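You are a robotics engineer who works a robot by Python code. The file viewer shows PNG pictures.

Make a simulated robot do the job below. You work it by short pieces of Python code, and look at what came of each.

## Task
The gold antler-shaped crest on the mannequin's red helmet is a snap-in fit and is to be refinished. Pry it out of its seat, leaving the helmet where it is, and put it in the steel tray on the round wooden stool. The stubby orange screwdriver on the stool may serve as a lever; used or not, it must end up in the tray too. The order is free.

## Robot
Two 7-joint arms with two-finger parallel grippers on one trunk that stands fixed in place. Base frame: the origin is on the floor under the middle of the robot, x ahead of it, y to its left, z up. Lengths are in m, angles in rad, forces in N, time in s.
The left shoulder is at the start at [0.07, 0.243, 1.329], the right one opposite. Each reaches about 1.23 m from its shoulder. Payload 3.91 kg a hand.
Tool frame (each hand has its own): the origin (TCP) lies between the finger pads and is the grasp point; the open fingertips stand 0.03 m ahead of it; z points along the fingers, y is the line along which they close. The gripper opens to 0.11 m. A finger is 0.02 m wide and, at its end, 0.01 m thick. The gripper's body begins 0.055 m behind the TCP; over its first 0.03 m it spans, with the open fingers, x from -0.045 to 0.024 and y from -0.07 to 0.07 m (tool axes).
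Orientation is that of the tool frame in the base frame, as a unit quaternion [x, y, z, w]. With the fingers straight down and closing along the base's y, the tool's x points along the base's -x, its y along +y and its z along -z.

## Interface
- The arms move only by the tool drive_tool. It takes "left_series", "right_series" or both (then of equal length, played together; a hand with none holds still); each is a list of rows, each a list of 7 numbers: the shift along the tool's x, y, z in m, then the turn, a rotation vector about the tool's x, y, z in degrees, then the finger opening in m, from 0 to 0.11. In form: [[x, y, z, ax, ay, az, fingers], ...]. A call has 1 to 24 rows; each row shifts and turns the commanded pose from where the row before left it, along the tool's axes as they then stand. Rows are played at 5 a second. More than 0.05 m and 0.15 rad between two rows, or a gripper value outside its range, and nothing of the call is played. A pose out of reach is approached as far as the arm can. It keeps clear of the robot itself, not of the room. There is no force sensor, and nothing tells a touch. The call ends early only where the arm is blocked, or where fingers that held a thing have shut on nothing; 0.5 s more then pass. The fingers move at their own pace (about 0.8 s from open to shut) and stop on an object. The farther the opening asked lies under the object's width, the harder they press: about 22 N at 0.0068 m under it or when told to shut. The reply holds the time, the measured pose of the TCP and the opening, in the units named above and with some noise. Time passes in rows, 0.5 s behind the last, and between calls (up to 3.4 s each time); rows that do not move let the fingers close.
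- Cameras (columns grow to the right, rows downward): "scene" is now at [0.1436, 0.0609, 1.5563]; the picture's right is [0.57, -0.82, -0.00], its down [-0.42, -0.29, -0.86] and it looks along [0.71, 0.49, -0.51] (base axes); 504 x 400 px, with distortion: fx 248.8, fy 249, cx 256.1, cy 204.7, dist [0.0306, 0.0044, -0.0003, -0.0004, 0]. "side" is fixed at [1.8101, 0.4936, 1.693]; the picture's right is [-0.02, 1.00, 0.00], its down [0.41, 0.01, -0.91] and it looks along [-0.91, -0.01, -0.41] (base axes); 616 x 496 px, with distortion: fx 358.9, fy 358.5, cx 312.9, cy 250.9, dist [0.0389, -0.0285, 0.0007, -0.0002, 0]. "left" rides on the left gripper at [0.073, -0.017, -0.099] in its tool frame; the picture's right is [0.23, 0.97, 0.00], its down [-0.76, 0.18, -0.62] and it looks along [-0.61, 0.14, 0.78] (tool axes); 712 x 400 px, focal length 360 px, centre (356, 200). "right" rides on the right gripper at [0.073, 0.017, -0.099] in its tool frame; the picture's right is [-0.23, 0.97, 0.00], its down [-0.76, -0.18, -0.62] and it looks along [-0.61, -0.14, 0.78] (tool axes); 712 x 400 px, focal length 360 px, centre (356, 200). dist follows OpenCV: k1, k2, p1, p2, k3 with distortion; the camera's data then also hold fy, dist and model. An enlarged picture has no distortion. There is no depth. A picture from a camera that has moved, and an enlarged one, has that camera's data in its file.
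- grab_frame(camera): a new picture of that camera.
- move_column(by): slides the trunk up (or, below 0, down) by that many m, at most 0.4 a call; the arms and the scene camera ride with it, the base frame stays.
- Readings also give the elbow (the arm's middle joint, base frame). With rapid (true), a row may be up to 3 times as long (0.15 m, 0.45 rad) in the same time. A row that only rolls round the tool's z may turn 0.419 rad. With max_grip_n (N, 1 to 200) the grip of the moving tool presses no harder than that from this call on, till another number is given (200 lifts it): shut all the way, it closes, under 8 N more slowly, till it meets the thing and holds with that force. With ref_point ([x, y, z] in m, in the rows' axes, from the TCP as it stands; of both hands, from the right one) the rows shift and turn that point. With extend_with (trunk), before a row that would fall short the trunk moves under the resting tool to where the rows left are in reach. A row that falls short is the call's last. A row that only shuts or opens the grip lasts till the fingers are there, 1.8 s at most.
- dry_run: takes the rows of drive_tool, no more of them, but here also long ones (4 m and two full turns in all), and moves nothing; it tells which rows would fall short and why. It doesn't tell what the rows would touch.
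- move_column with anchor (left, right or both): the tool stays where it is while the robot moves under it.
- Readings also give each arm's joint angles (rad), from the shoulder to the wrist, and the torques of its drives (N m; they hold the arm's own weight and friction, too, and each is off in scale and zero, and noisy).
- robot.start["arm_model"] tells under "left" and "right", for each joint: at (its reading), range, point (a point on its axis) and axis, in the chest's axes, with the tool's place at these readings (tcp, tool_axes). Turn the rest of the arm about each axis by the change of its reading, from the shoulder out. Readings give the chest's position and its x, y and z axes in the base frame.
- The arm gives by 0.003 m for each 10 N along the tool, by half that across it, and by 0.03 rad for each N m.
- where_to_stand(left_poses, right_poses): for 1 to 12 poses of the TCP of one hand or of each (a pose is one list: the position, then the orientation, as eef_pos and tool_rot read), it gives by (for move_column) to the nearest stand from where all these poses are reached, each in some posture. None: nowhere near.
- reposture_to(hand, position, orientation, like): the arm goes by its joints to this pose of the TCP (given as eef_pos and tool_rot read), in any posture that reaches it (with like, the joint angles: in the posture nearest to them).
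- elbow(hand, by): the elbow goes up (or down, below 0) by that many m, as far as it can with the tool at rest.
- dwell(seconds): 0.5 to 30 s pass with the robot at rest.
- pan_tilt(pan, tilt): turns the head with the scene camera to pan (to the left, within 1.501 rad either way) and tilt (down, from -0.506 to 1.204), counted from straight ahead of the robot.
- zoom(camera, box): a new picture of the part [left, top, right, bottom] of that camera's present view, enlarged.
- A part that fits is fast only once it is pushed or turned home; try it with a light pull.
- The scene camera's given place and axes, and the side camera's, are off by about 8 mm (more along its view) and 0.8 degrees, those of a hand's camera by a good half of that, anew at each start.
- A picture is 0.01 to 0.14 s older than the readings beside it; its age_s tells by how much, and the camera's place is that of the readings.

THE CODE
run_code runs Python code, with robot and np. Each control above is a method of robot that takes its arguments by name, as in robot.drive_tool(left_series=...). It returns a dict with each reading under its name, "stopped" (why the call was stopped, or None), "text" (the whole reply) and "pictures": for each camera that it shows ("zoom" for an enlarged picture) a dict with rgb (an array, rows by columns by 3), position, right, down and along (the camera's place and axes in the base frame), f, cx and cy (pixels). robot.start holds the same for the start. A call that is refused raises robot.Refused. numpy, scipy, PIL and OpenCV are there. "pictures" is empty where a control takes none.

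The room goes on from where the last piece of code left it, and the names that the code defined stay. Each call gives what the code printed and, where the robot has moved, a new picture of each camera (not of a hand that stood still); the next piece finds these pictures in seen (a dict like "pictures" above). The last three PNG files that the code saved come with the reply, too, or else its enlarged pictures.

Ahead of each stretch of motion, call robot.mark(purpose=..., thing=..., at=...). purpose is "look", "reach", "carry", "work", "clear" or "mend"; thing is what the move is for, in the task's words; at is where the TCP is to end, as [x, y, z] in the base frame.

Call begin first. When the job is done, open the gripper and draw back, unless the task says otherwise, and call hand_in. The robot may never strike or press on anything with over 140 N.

Request:
begin()

```text
The code runs in /workdir/runs/start0.
time: 0.0
left_eef_pos: [0.6004, 0.5905, 1.7065]
left_tool_rot: [-0.001, 1.0, 0.0, 0.001]
left_gripper_width: 0.1098
left_joint angles: [-0.084, 2.295, 0.463, 1.396, 2.278, -1.943, 0.175]
left_joint torques: [19.88, 27.64, 13.82, -7.31, -0.44, 0.34, 0.1]
left_elbow: [0.1345, 0.6356, 1.6957]
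right_eef_pos: [0.642, -0.011, 1.7066]
right_tool_rot: [0.001, 1.0, 0.0, -0.001]
right_gripper_width: 0.11
right_joint angles: [2.286, 0.405, -1.443, 1.44, -0.922, 2.009, -1.911]
right_joint torques: [43.39, -1.38, 15.34, -11.29, -0.37, -0.52, -0.29]
right_elbow: [0.4532, -0.4235, 1.6694]
trunk travel left (down, up): [-0.774, 0.166]
chest position: [0.0106, 0.0031, 1.3273]
chest axes: [[1.0, -0.0002, -0.0075], [0.0002, 1.0, -0.003], [0.0075, 0.003, 1.0]]
head pan, tilt: [0.602, 0.531]
at 0 s; pictures: scene, right, left, side
```

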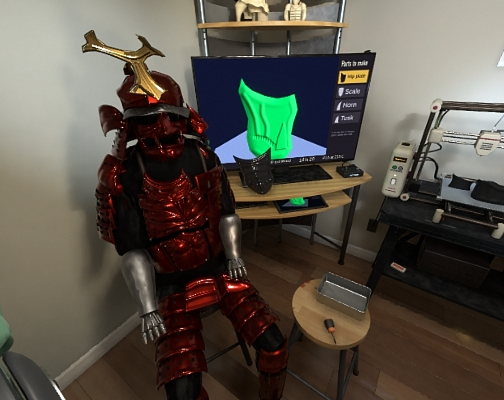

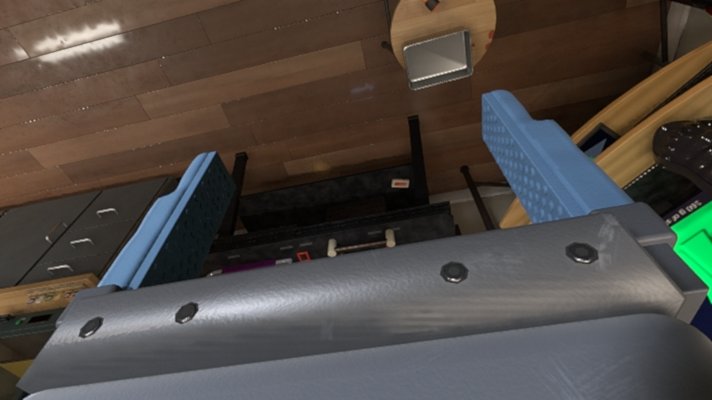

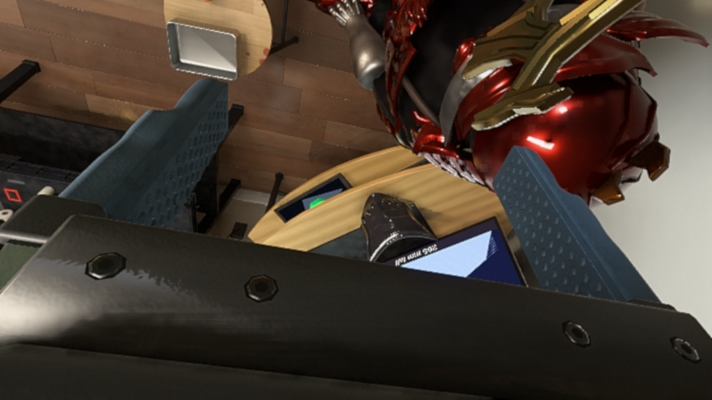

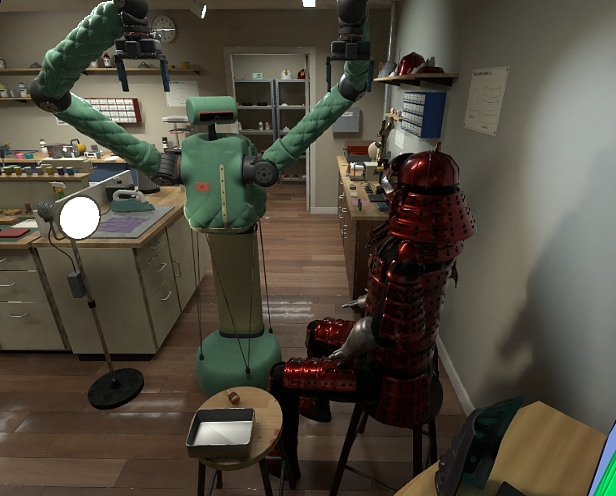

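```python
import PIL.Image as I
def save(p,name,s=1):
    im=I.fromarray(p['rgb'])
    if s!=1: im=im.resize((int(im.width*s),int(im.height*s)),I.LANCZOS)
    im.save(name)
print(robot.start.keys())
for k,p in robot.start['pictures'].items():
    print(k,{a:b for a,b in p.items() if a!='rgb'})
z1=robot.zoom(camera='scene',box=[70,20,200,130]); 
print(z1['text'])
z1=z1['pictures']['zoom']; print({a:b for a,b in z1.items() if a!='rgb'},z1['rgb'].shape)
save(z1,'z1.png')
z2=robot.zoom(camera='side',box=[350,115,480,225])['pictures']['zoom'];save(z2,'z2.png')
z3=robot.zoom(camera='left',box=[420,0,712,200])['pictures']['zoom'];save(z3,'z3.png')
print(robot.start['arm_model'])
```

```text
dict_keys(['stopped', 'text', 'time', 'left_eef_pos', 'left_tool_rot', 'left_gripper_width', 'left_joint angles', 'left_joint torques', 'left_elbow', 'right_eef_pos', 'right_tool_rot', 'right_gripper_width', 'right_joint angles', 'right_joint torques', 'right_elbow', 'trunk travel left (down, up)', 'chest position', 'chest axes', 'head pan, tilt', 'pictures', 'arm_model'])
scene {'position': array([0.1436, 0.0609, 1.5563]), 'right': array([ 0.5657, -0.8246, -0.0018]), 'down': array([-0.4237, -0.2888, -0.8585]), 'along': array([ 0.7074,  0.4864, -0.5128]), 'f': 248.8, 'cx': 256.1, 'cy': 204.7, 'fy': 249.0, 'dist': array([ 0.0306,  0.0044, -0.0003, -0.0004,  0.    ]), 'model': 'radial', 'age_s': 0.054}
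right {'position': array([0.5691, 0.0076, 1.8042]), 'right': array([2.289e-01, 9.735e-01, 6.000e-04]), 'down': array([ 0.7616, -0.1794,  0.6227]), 'along': array([ 0.6063, -0.1421, -0.7824]), 'f': 359.9, 'cx': 356.0, 'cy': 200.0, 'age_s': 0.03}
left {'position': array([0.5289, 0.5727, 1.8038]), 'right': array([-0.2259,  0.9741, -0.001 ]), 'down': array([0.7618, 0.1773, 0.6231]), 'along': array([ 0.6072,  0.14  , -0.7821]), 'f': 359.9, 'cx': 356.0, 'cy': 200.0, 'age_s': 0.047}
side {'position': array([1.8101, 0.4936, 1.693 ]), 'right': array([-0.0151,  0.9999,  0.    ]), 'down': array([ 0.4106,  0.0062, -0.9118]), 'along': array([-0.9117, -0.0138, -0.4106]), 'f': 358.9, 'cx': 312.9, 'cy': 250.9, 'fy': 358.5, 'dist': array([ 0.0389, -0.0285,  0.0007, -0.0002,  0.    ]), 'model': 'radial', 'age_s': 0.046}
3.66 times; it has an f, cx and cy of its own
{'position': array([0.1436, 0.0609, 1.5563]), 'right': array([ 0.5657, -0.8246, -0.0018]), 'down': array([-0.4237, -0.2888, -0.8585]), 'along': array([ 0.7074,  0.4864, -0.5128]), 'f': 911.7, 'cx': 686.3, 'cy': 663.0, 'age_s': 0.054} (396, 504, 3)
{'left': {'at': [-0.0829, 2.29598, 0.46199, 1.39714, 2.27748, -1.94168, 0.17401], 'range': [[-1.15192, 2.96706], [-0.40143, 2.56563], [-2.56563, 2.56563], [0.03491, 2.51327], [-2.86234, 2.86234], [-2.00713, 2.00713], [-3.00197, 3.00197]], 'point': [[0.06, 0.1519, 0.0017], [0.06, 0.2385, 0.0019], [0.0681, 0.3596, 0.1096], [0.1211, 0.6311, 0.3706], [0.2628, 0.6343, 0.4531], [0.5726, 0.579, 0.5803], [0.5734, 0.5793, 0.5253]], 'axis': [[0.0, -1.0, -0.003], [0.9972, 0.0003, -0.0754], [-0.05, -0.7464, -0.6636], [0.3939, 0.5958, -0.6999], [-0.9126, 0.1629, -0.3749], [-0.1726, -0.985, -0.0078], [-0.0145, -0.0054, 0.9999]], 'slides': [False, False, False, False, False, False, False], 'tcp': [0.5754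, 0.58, 0.3904], 'tool_axes': [[-0.9999, -0.0004, -0.0145], [-0.0005, 1.0, 0.0054], [0.0145, 0.0054, -0.9999]]}, 'right': {'at': [2.28568, 0.40492, -1.44304, 1.43972, -0.92066, 2.00887, -1.91131], 'range': [[-1.15192, 2.96706], [-0.40143, 2.56563], [-2.56563, 2.56563], [0.03491, 2.51327], [-2.86234, 2.86234], [-2.00713, 2.00713], [-3.00197, 3.00197]], 'point': [[0.06, -0.1599, 0.0007], [0.06, -0.2465, 0.0005], [0.1719, -0.3107, 0.0988], [0.4407, -0.4268, 0.3417], [0.5125, -0.3098, 0.4314], [0.6134, -0.0209, 0.5784], [0.6142, -0.0206, 0.5234]], 'axis': [[0.0, -1.0, -0.003], [0.6612, 0.0023, -0.7502], [0.6896, -0.3958, 0.6065], [-0.6934, -0.1193, 0.7106], [0.2972, 0.851, 0.4329], [-0.9422, 0.3349, -0.0115], [0.0141, 0.0053, -0.9999]], 'slides': [False, False, False, False, False, False, False], 'tcp': [0.6161, -0.0199, 0.3884], 'tool_axes': [[-0.9999, 0.001, -0.0141], [0.001, 1.0, 0.0053], [0.0141, 0.0053, -0.9999]]}}
at 0 s; pictures: z1.png, z2.png, z3.png
```

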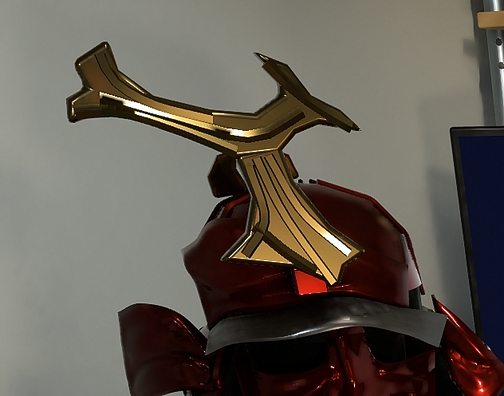

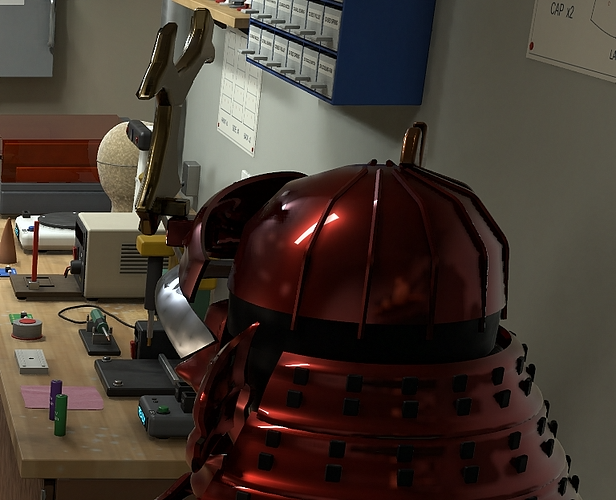

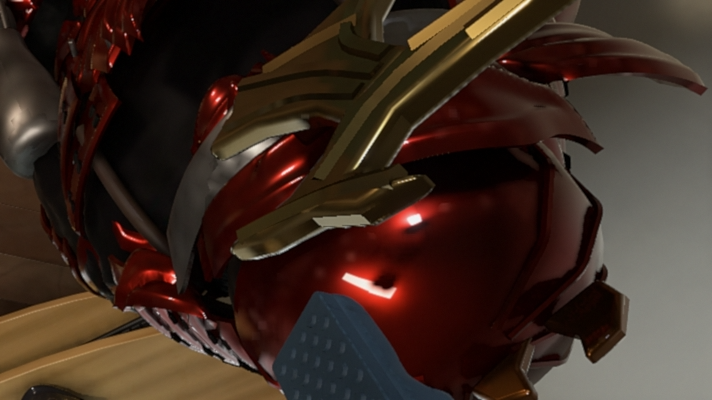

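```python
def Z(cam,box,name,s=1):
    p=robot.zoom(camera=cam,box=box)['pictures']['zoom']; save(p,name,s); return p
z4=Z('scene',[120,62,184,113],'z4.png',2)
z5=Z('side',[365,140,425,188],'z5.png',1.6)
z6=Z('scene',[280,262,390,352],'z6.png',2)
```

```text
at 0 s; pictures: z4.png, z5.png, z6.png
```

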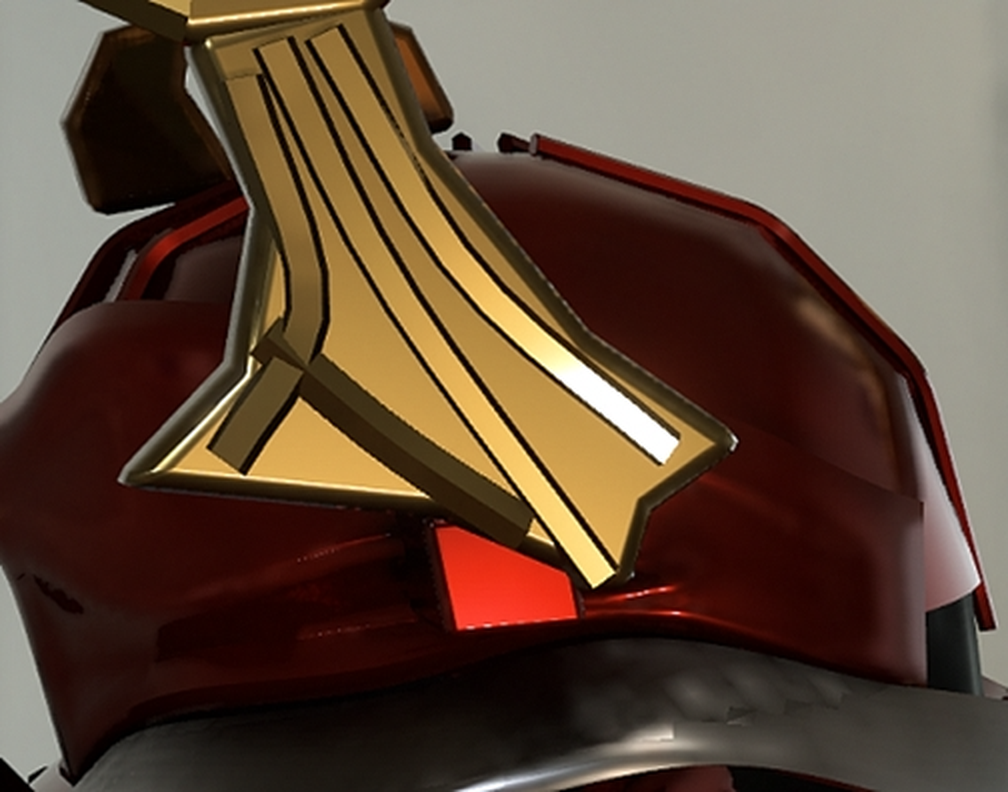

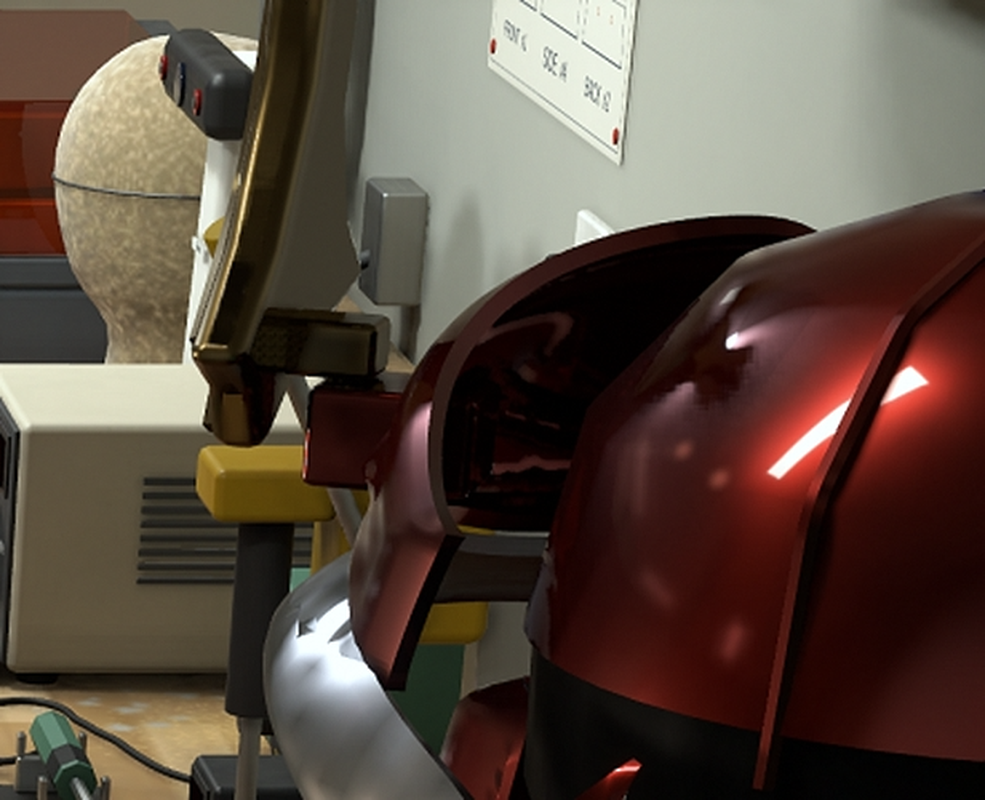

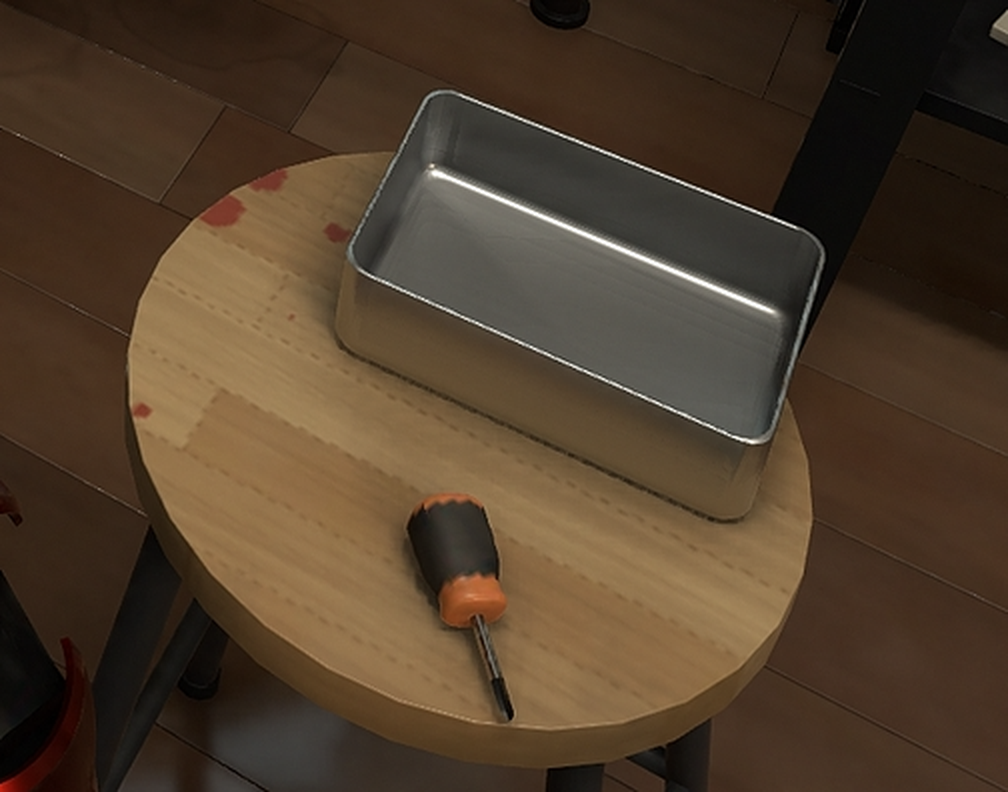

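```python
import cv2
from scipy.spatial.transform import Rotation as R
def ray(p,u,v):
    if 'dist' in p:
        K=np.array([[p['f'],0,p['cx']],[0,p.get('fy',p['f']),p['cy']],[0,0,1]])
        x,y=cv2.undistortPoints(np.array([[[u,v]]],float),K,np.array(p['dist']))[0,0]
    else:
        x,y=(u-p['cx'])/p['f'],(v-p['cy'])/p['f']
    d=x*np.array(p['right'])+y*np.array(p['down'])+np.array(p['along'])
    return np.array(p['position']),d/np.linalg.norm(d)
def proj(p,X):
    d=np.array(X)-p['position']; c=np.array([d@p['right'],d@p['down'],d@p['along']])
    if 'dist' in p:
        K=np.array([[p['f'],0,p['cx']],[0,p.get('fy',p['f']),p['cy']],[0,0,1]])
        return cv2.projectPoints(c[None],np.zeros(3),np.zeros(3),K,np.array(p['dist']))[0][0,0]
    return np.array([p['cx']+p['f']*c[0]/c[2],p['cy']+p['f']*c[1]/c[2]])
def tri(*obs):
    A=np.zeros((3,3));b=np.zeros(3);rs=[ray(*o) for o in obs]
    for o,d in rs:
        M=np.eye(3)-np.outer(d,d);A+=M;b+=M@o
    X=np.linalg.solve(A,b)
    return X,[round(float(np.linalg.norm(np.cross(X-o,d))),4) for o,d in rs]
def onz(p,u,v,z):
    o,d=ray(p,u,v);return o+d*(z-o[2])/d[2]
np.set_printoptions(precision=4,suppress=True)
za=Z('scene',[76,22,176,102],'za.png',2)
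zb=Z('side',[360,112,440,176],'zb.png',2)
zc=Z('left',[450,0,680,140],'zc.png',1.5)
print(za['rgb'].shape,zb['rgb'].shape,zc['rgb'].shape)
```

```text
(396, 504, 3) (500, 616, 3) (400, 712, 3)
at 0 s; pictures: za.png, zb.png, zc.png
```

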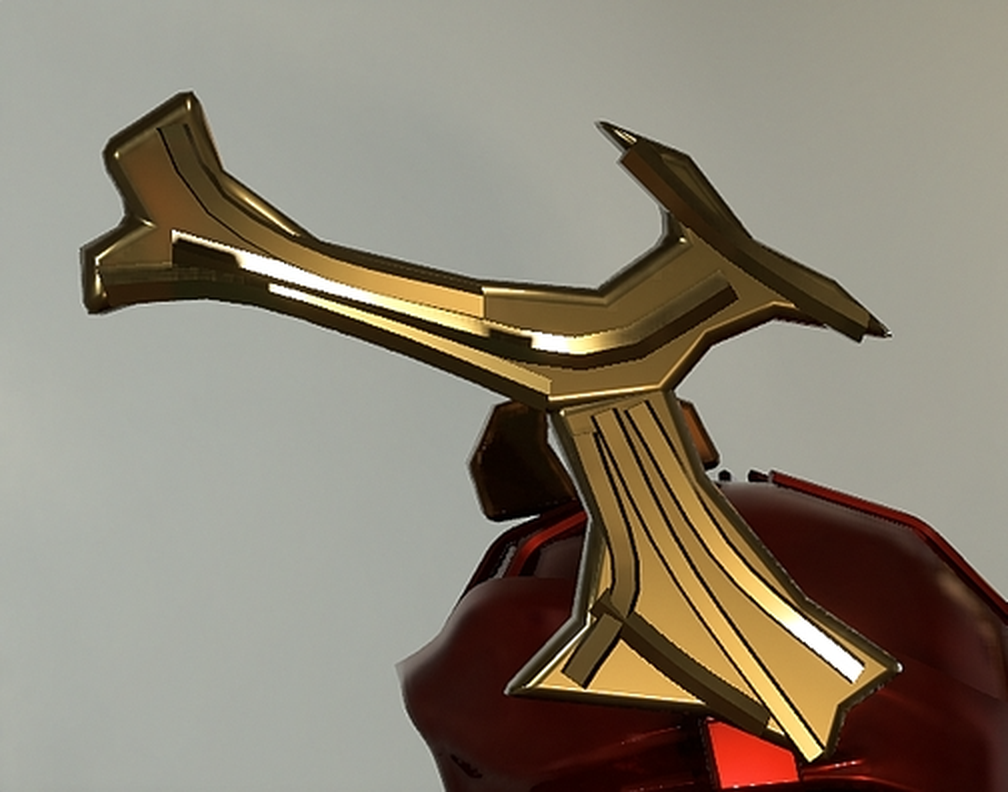

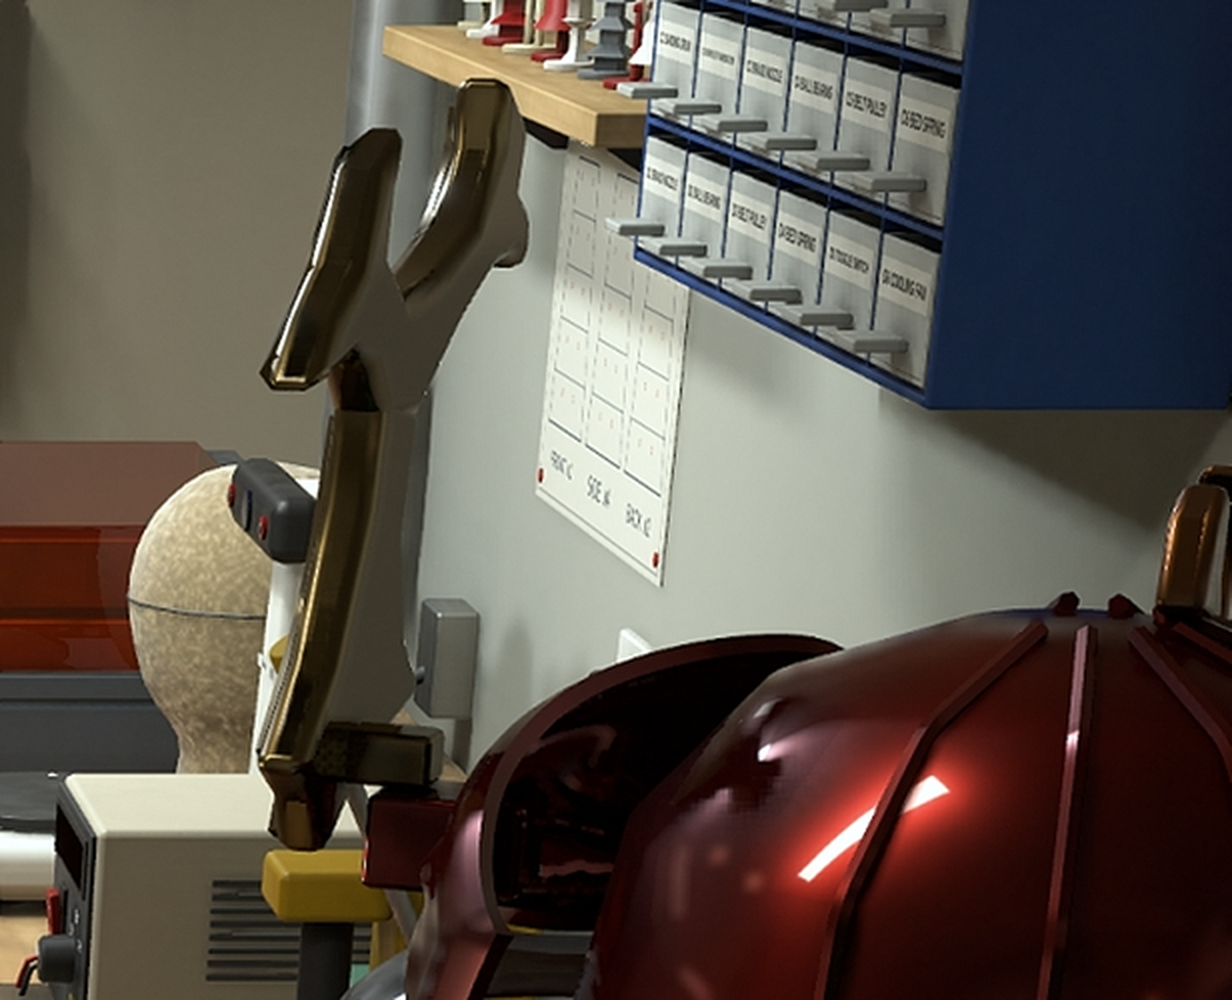

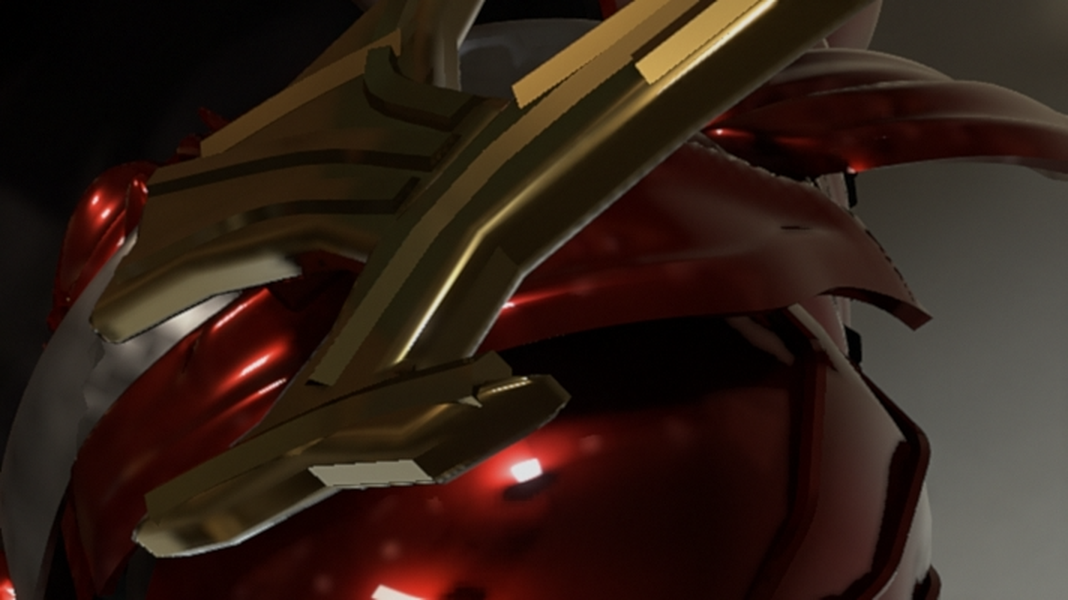

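```python
pts={'A':[(889,333),(268,378),(137,538)],'B':[(900,667),(263,765),(93,323)],'C':[(598,123),(375,130),(550,378)],
'D':[(825,755),(285,843),None],'E':[(188,93),(470,82),None],'F':[(90,312),(505,265),None],'G':[(797,780),(365,883),None],
'H':[(506,690),(400,690),None],'V':[(605,297),None,(482,232)],'r1':[(736,295),None,(318,385)],'r2':[(550,385),None,(515,100)],'r3':[(484,305),None,(642,75)],'neckR':[(667,392),(340,410),None]}
P={}
for k,v in pts.items():
    obs=[(c,u[0]/s,u[1]/s) for c,s,u in zip((za,zb,zc),(2,2,1.5),v) if u]
    P[k],e=tri(*obs);print(k,P[k],e)
    if len(obs)==3: print('   ',tri(obs[0],obs[1])[0],tri(obs[0],obs[2])[0],tri(obs[1],obs[2])[0])
X=np.array([P[k] for k in 'A B C D E F H neckR'.split()]);c=X.mean(0);n=np.linalg.svd(X-c)[2][2];print(c,n,(X-c)@n)
zd=Z('side',[175,378,295,474],'zd.png',1.6)
ze=Z('right',[360,0,540,101],'ze.png',1.5)
```

```text
A [0.6319 0.6811 1.5549] [0.0053, 0.0046, 0.0054]
    [0.6313 0.6773 1.5539] [0.6362 0.6874 1.5499] [0.6291 0.6811 1.5591]
B [0.621  0.6869 1.4756] [0.0055, 0.0041, 0.0059]
    [0.6213 0.683  1.475 ] [0.6245 0.6923 1.4706] [0.6183 0.6877 1.4792]
C [0.5787 0.7071 1.5986] [0.0048, 0.0038, 0.0037]
    [0.5781 0.7045 1.5976] [0.5814 0.7128 1.5947] [0.5773 0.7064 1.6024]
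D [0.5991 0.6924 1.4545] [0.0035, 0.0035]
E [0.4996 0.7382 1.6013] [0.0041, 0.0041]
F [0.4721 0.7545 1.5598] [0.0045, 0.0045]
G [0.6012 0.7099 1.4464] [0.0035, 0.0035]
H [0.5328 0.7268 1.4755] [0.0037, 0.0037]
V [0.5727 0.7131 1.5587] [0.003, 0.003]
r1 [0.6006 0.7002 1.5589] [0.0033, 0.0033]
r2 [0.5564 0.718  1.54  ] [0.0025, 0.0025]
r3 [0.5476 0.7245 1.5572] [0.0026, 0.0026]
neckR [0.5794 0.7011 1.5415] [0.0038, 0.0038]
[0.5643 0.711  1.5327] [ 0.413   0.9107 -0.0037] [ 0.0006  0.0017  0.0021 -0.0022 -0.0023  0.0014  0.0016 -0.0029]
at 0 s; pictures: zd.png, ze.png
```

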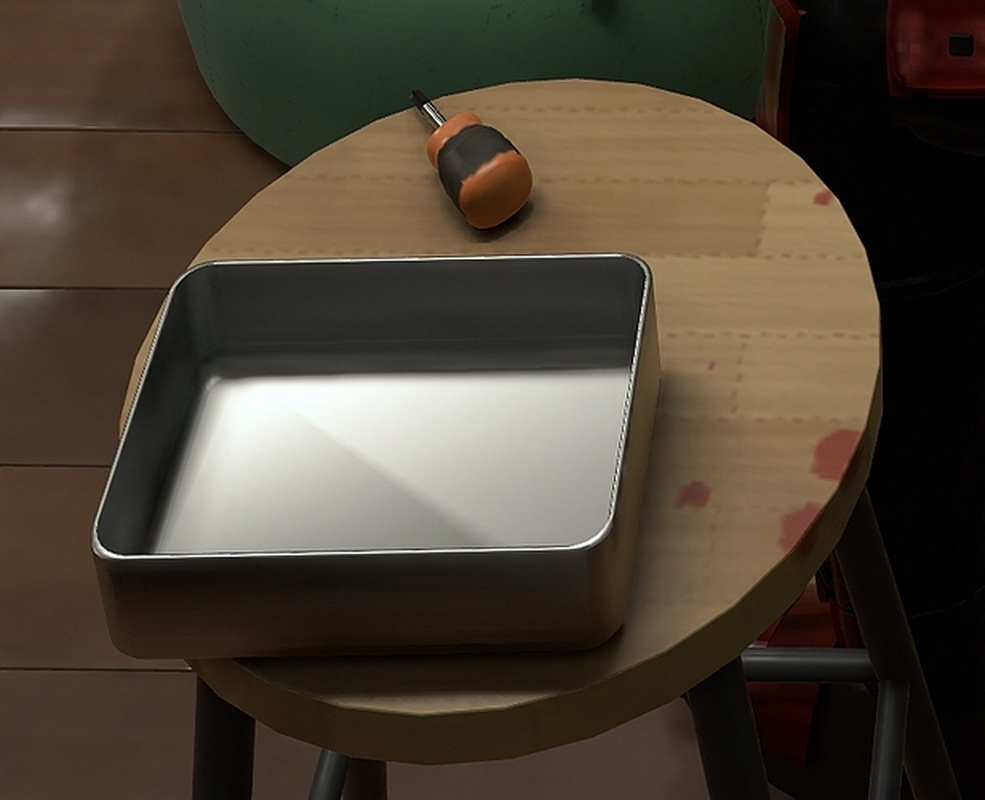

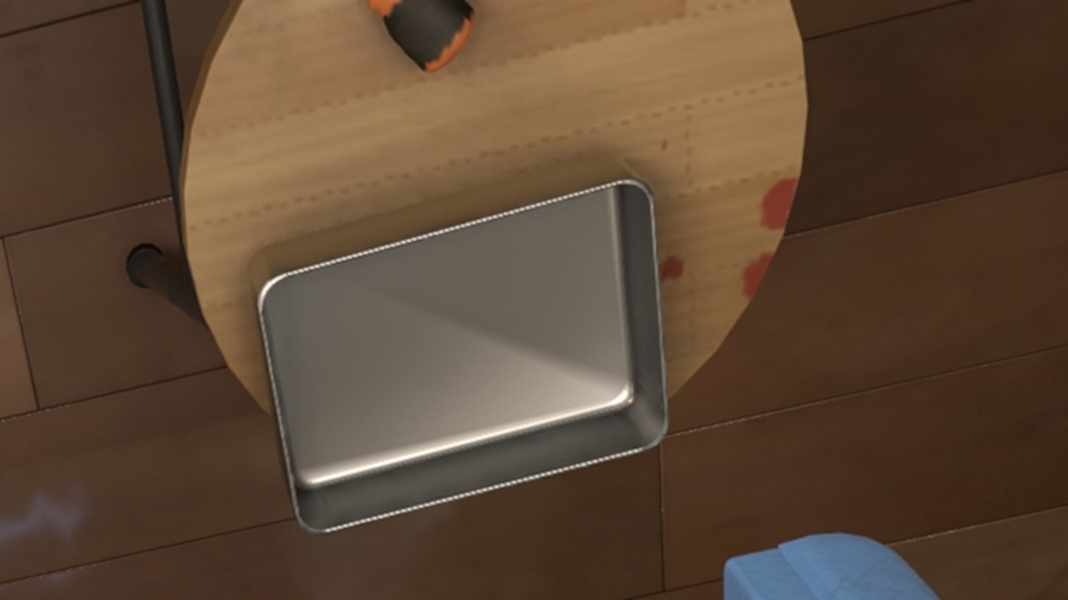

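```python
zf=Z('left',[130,0,310,101],'zf.png',1.5)
zg=Z('side',[310,20,400,92],'zg.png',1.5)
zh=Z('side',[95,20,195,100],'zh.png',1.5)
```

```text
at 0 s; pictures: zf.png, zg.png, zh.png
```

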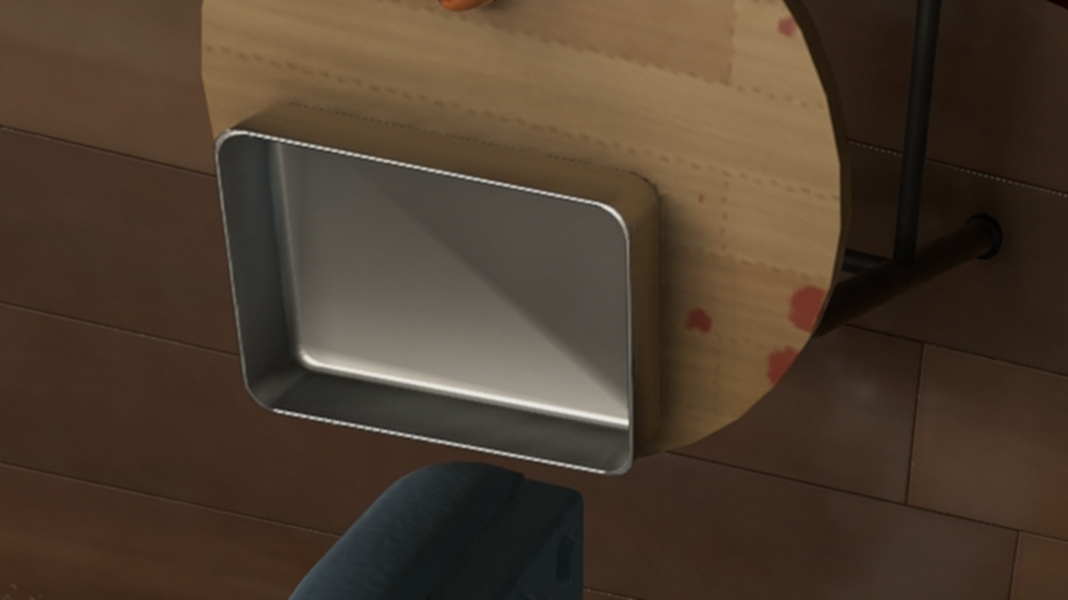

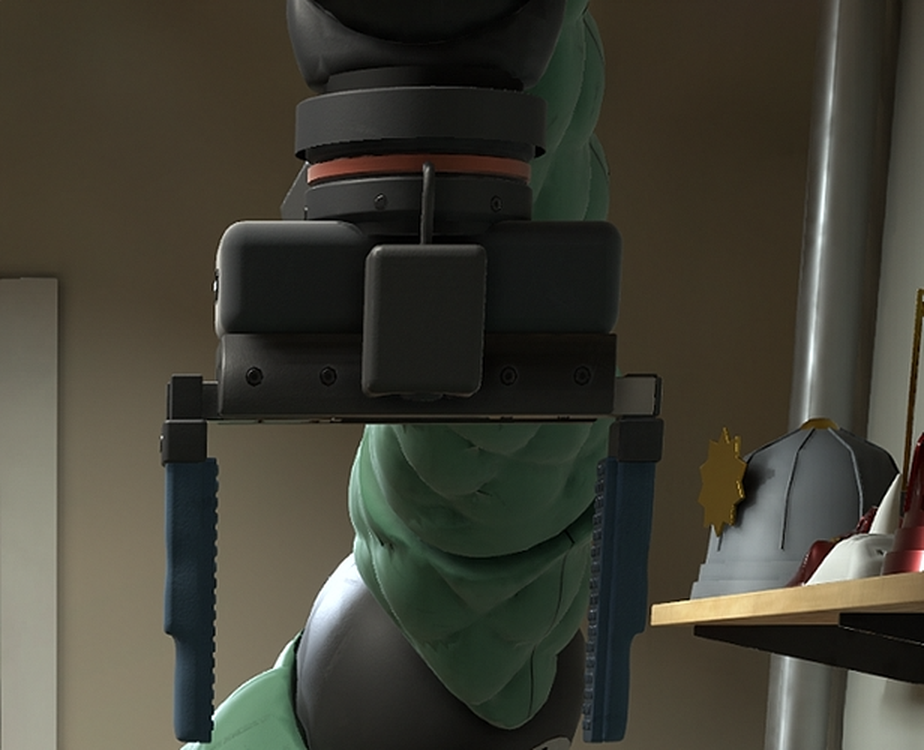

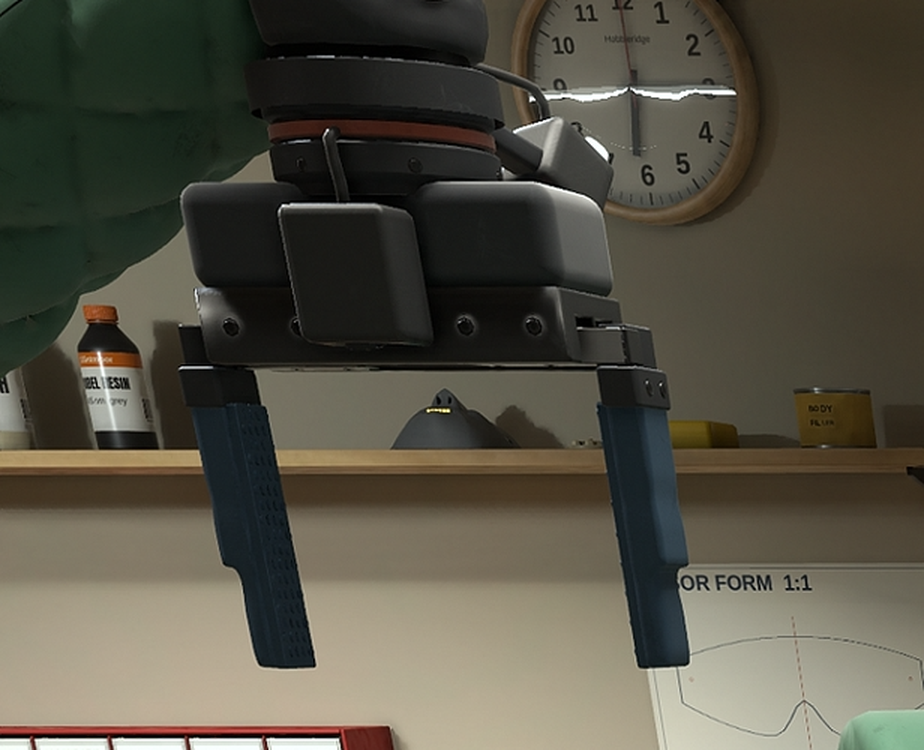

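```python
from scipy.optimize import least_squares
S=robot.start
def T(r,h): return np.array(r[h+'_eef_pos']),R.from_quat(r[h+'_tool_rot']).as_matrix()
OBS=[] # (camname,pic,u,v,ptname,sigma px in normalized)
def add(cam,pic,s,d):
    for k,(u,v) in d.items(): OBS.append((cam,pic,(u+.5)/s-.5,(v+.5)/s-.5,k))
for i,(cn,c,s) in enumerate((('scene',za,2),('side',zb,2),('left',zc,1.5))):
    add(cn,c,s,{k:v[i] for k,v in pts.items() if v[i]})
add('scene',z6,2,dict(s1=(336,233),s2=(291,317),s3=(141,411),tnp=(350,262),tnm=(765,442),tfp=(435,93),tfm=(820,240),tip=(509,718),neck=(476,617)))
add('side',zd,1.6,dict(s1=(694,495),s2=(711,366),s3=(822,198),tnp=(645,260),tnm=(190,269),tfp=(603,541),tfm=(98,551),tip=(414,92),neck=(444,130)))
add('right',ze,1.5,dict(s1=(671,267),s2=(664,145),tnp=(645,186),tnm=(266,287),tfp=(663,441),tfm=(305,527)))
add('left',zf,1.5,dict(s1=(699,320),s2=(701,199),s3=(786,26),tnp=(622,214),tnm=(222,137),tfp=(628,470),tfm=(255,400)))
KN={}
pl,Rl=T(S,'left');pr,Rr=T(S,'right')
KN['l1']=pl+Rl@[-.01,-.055,.03];KN['l2']=pl+Rl@[.01,.055,.03];KN['r1k']=pr+Rr@[.01,-.055,.03];KN['r2k']=pr+Rr@[-.01,.055,.03]
add('side',zg,1.5,dict(l1=(211,742),l2=(584,742)));add('side',zh,1.5,dict(r1k=(315,667),r2k=(639,667)))
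CN=['scene','side','left','right']
def corr(pic,x):
    M=np.array([pic['right'],pic['down'],pic['along']]).T
    M2=M@R.from_rotvec(x[3:]).as_matrix()
    q=dict(pic);q['position']=pic['position']+M@x[:3];q['right'],q['down'],q['along']=M2.T;return q
def BA():
    global CX,P
    names=sorted({o[4] for o in OBS if o[4] not in KN})
    X0=[tri(*[(o[1],o[2],o[3]) for o in OBS if o[4]==k])[0] for k in names]
    sig=np.array([[.005,.005,.008,.008,.008,.008]]*2+[[.003,.003,.004,.005,.005,.005]]*2)
    def f(x):
        cx=x[:24].reshape(4,6);PP=dict(zip(names,x[24:].reshape(-1,3)));PP.update(KN)
        r=list((cx/sig).ravel())
        for cam,pic,u,v,k in OBS:
            q=corr(pic,cx[CN.index(cam)]);dist=(PP[k]-q['position'])@q['along']
            r+=list((proj(q,PP[k])-[u,v])/q['f']*dist/.0012)
        return np.array(r)
    s=least_squares(f,np.r_[np.zeros(24),np.ravel(X0)],loss='soft_l1')
    CX=dict(zip(CN,s.x[:24].reshape(4,6)));P=dict(zip(names,s.x[24:].reshape(-1,3)))
    for k in CN: print(k,CX[k])
    res=s.fun[24:].reshape(-1,2)*1.2
    for k in names+list(KN): print(k,P.get(k),[round(float(np.linalg.norm(r)),1) for r,o in zip(res,OBS) if o[4]==k])
BA()
X=np.array([P[k] for k in 'A B C D E F H neckR'.split()]);c=X.mean(0);n=np.linalg.svd(X-c)[2][2];print(c,n,(X-c)@n)
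```

```text
scene [-0.0027  0.0002  0.0073  0.0009 -0.0066  0.0135]
side [-0.0002  0.0014  0.002  -0.0036  0.0038  0.0024]
left [-0.0051  0.0006  0.0003 -0.0054 -0.0045 -0.0024]
right [ 0.0002 -0.0008 -0.005   0.0053  0.0075 -0.0028]
A [0.6364 0.6822 1.5514] [1.0, 0.8, 0.6]
B [0.6249 0.688  1.4725] [0.2, 0.3, 0.1]
C [0.5828 0.7086 1.595 ] [0.2, 0.2, 0.3]
D [0.6029 0.6977 1.4521] [0.0, 0.0]
E [0.5043 0.7426 1.5992] [0.3, 0.3]
F [0.4768 0.7593 1.5579] [0.1, 0.1]
G [0.6049 0.7152 1.4441] [0.1, 0.1]
H [0.5369 0.7321 1.4735] [0.3, 0.4]
V [0.5738 0.7085 1.5593] [0.3, 0.3]
neck [0.7832 0.1652 0.6306] [1.6, 1.8]
neckR [0.5837 0.7057 1.539 ] [0.2, 0.3]
r1 [0.6016 0.6959 1.5593] [0.6, 0.5]
r2 [0.5575 0.7133 1.5411] [0.4, 0.4]
r3 [0.5489 0.7197 1.5581] [0.1, 0.0]
s1 [0.9598 0.304  0.6142] [0.8, 0.3, 0.9, 0.3]
s2 [0.8975 0.3021 0.6142] [0.4, 0.0, 0.6, 0.2]
s3 [0.806  0.3403 0.6144] [0.2, 0.2, 0.1]
tfm [1.0331 0.091  0.6739] [1.5, 0.5, 1.3, 0.2]
tfp [1.0269 0.2827 0.6728] [0.9, 0.4, 1.4, 0.2]
tip [0.7519 0.1407 0.6221] [0.7, 0.8]
tnm [0.9027 0.0867 0.6747] [3.2, 0.6, 1.2, 0.5]
tnp [0.8959 0.2772 0.6741] [0.5, 0.5, 1.8, 0.7]
l1 None [1.3]
l2 None [1.3]
r1k None [1.1]
r2k None [1.6]
[0.5686 0.7145 1.5301] [-0.4342 -0.9008 -0.0108] [-0.0006  0.     -0.0015  0.0011  0.0019 -0.0008 -0.0014  0.0012]
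at 0 s; pictures: none, as the robot has not moved
```

```python
n=np.array([.434,.901,0]);n/=np.linalg.norm(n);u=np.array([n[1],-n[0],0]);up=np.array([0,0,1.])
c0=np.array([.5686,.7145,1.53])
for k in 'A B C D E F G H V r1 r2 r3 neckR'.split(): d=P[k]-c0;print(k,np.array([d@u,d@n,d[2]]))
def rect(pic,o,a,b,ra,rb,res,s=1):
    A,B=np.meshgrid(np.arange(ra[0],ra[1],res),np.arange(rb[1],rb[0],-res))
    X=o+A[...,None]*a+B[...,None]*b-pic['position']
    zz=X@pic['along'];U=pic['cx']+pic['f']*(X@pic['right'])/zz;V=pic['cy']+pic['f']*(X@pic['down'])/zz
    im=cv2.remap(pic['rgb'],U.astype('f4'),V.astype('f4'),cv2.INTER_CUBIC)
    im=(255*(im/255.)**s).astype('u1');ov=im.copy()
    for g in np.arange(np.ceil(ra[0]*100),ra[1]*100):
        x=int(round((g/100-ra[0])/res));cv2.line(ov,(x,0),(x,im.shape[0]),(0,255,255),1);cv2.putText(im,'%d'%g,(x+2,12),0,.4,(255,255,255),1);cv2.putText(ov,'%d'%g,(x+2,12),0,.4,(255,255,255),1)
    for g in np.arange(np.ceil(rb[0]*100),rb[1]*100):
        y=int(round((rb[1]-g/100)/res));cv2.line(ov,(0,y),(im.shape[1],y),(0,255,255),1);cv2.putText(im,'%d'%g,(2,y-2),0,.4,(255,255,255),1);cv2.putText(ov,'%d'%g,(2,y-2),0,.4,(255,255,255),1)
    return cv2.addWeighted(im,.75,ov,.25,0)
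I.fromarray(rect(corr(za,CX['scene']),c0,u,up,(-.12,.1),(-.1,.09),.0002,.8)).save('r1.png')
# side view rectified onto plane through the foot
I.fromarray(rect(corr(z5,CX['side']),c0+u*.032,n,up,(-.04,.10),(-.12,.0),.00015,.6)).save('r2.png')
```

```text
A [0.0751 0.0003 0.0214]
B [ 0.0622  0.0006 -0.0575]
C [0.0153 0.0008 0.065 ]
D [ 0.0382 -0.0003 -0.0779]
E [-0.0701 -0.0026  0.0692]
F [-0.1021  0.0005  0.0279]
G [ 0.0324  0.0164 -0.0859]
H [-0.0362  0.0021 -0.0565]
V [ 0.0073 -0.0031  0.0293]
r1 [ 0.0378 -0.0024  0.0293]
r2 [-0.0094 -0.0059  0.0111]
r3 [-0.02   -0.0039  0.0281]
neckR [ 0.0174 -0.0013  0.009 ]
at 0 s; pictures: r1.png, r2.png
```

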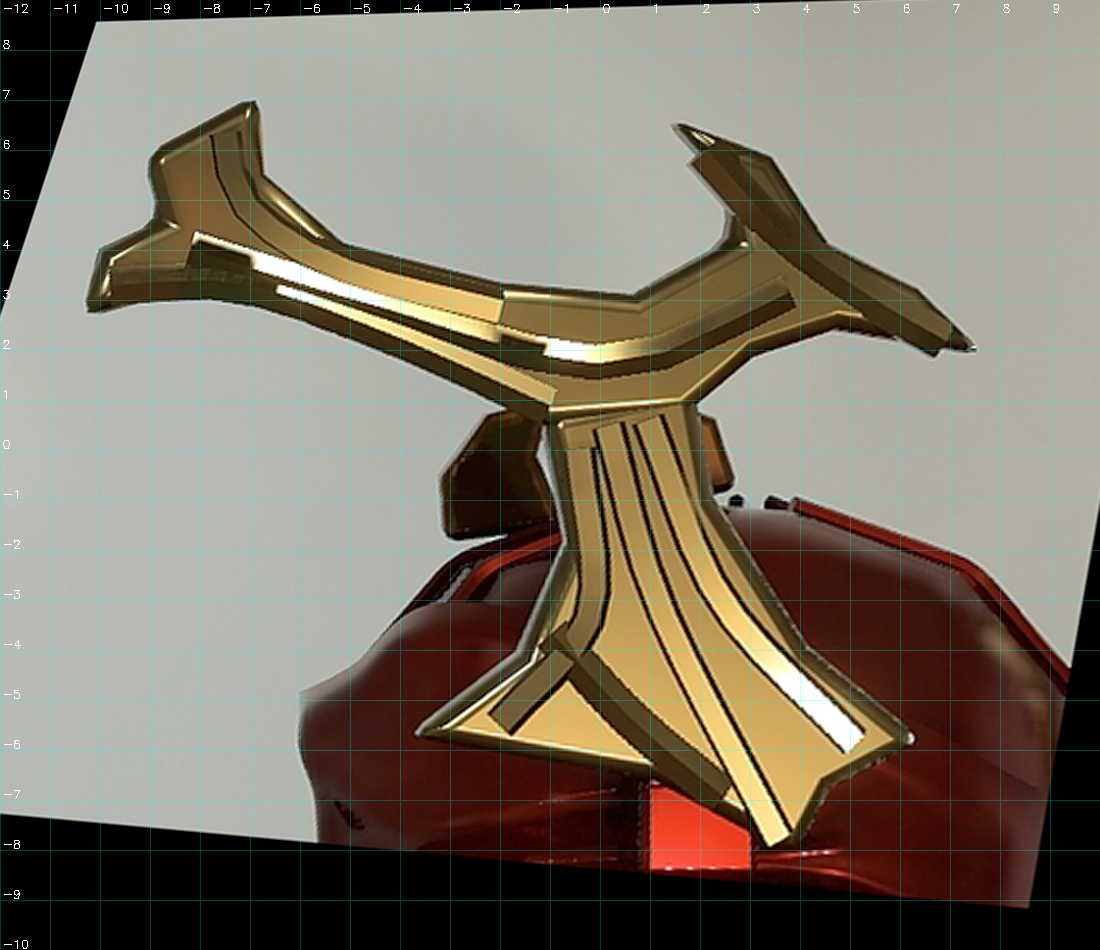

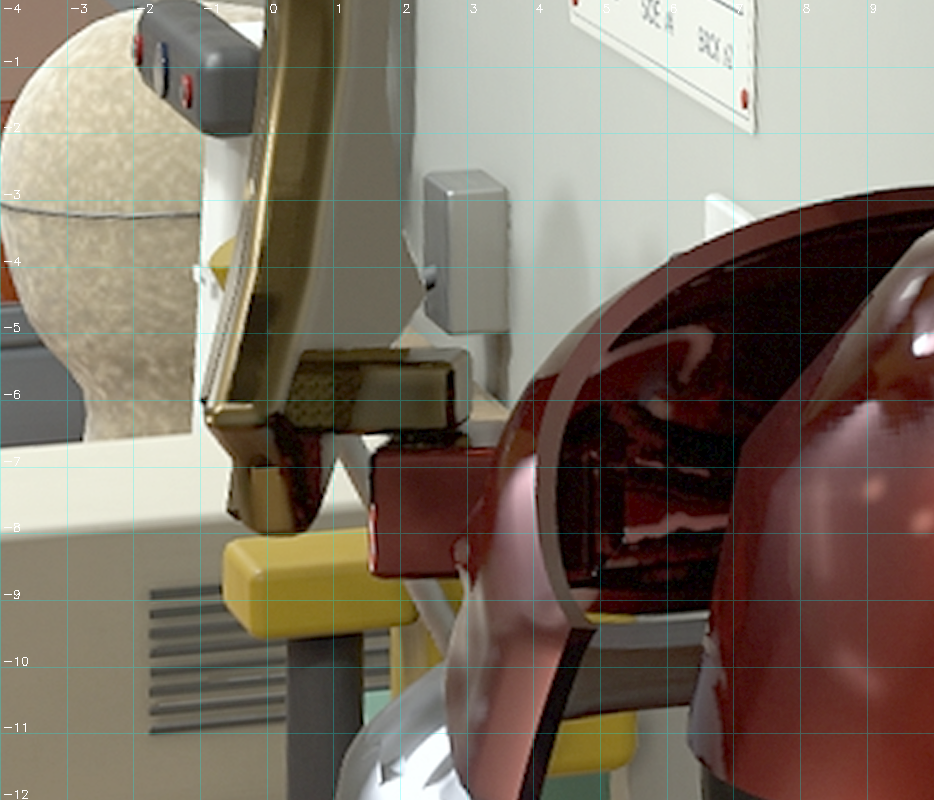

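```python
ex=np.array([1.,0,0]);ey=np.array([0,1.,0])
a=rect(corr(zd,CX['side']),np.array([0,0,.674]),ey,ex,(.06,.31),(.87,1.06),.0003,.8)
b=rect(corr(ze,CX['right']),np.array([0,0,.674]),ey,ex,(.06,.31),(.87,1.06),.0003,.8)
I.fromarray(np.hstack([a,b])).save('r1.png')
a=rect(corr(zf,CX['left']),np.array([0,0,.617]),ey,ex,(.06,.31),(.87,1.06),.0003,.8)
b=rect(corr(ze,CX['right']),np.array([0,0,.617]),ey,ex,(.06,.31),(.87,1.06),.0003,.8)
I.fromarray(np.hstack([a,b])).save('r2.png')
a=rect(corr(z6,CX['scene']),np.array([0,0,.631]),ey,ex,(.12,.24),(.73,.87),.00025,.7)
b=rect(corr(zd,CX['side']),np.array([0,0,.631]),ey,ex,(.12,.24),(.73,.87),.00025,.7)
c=rect(corr(ze,CX['right']),np.array([0,0,.631]),ey,ex,(.12,.24),(.73,.87),.00025,.7)
I.fromarray(np.hstack([a,b,c])).save('r3.png')
```

```text
at 0 s; pictures: r1.png, r2.png, r3.png
```

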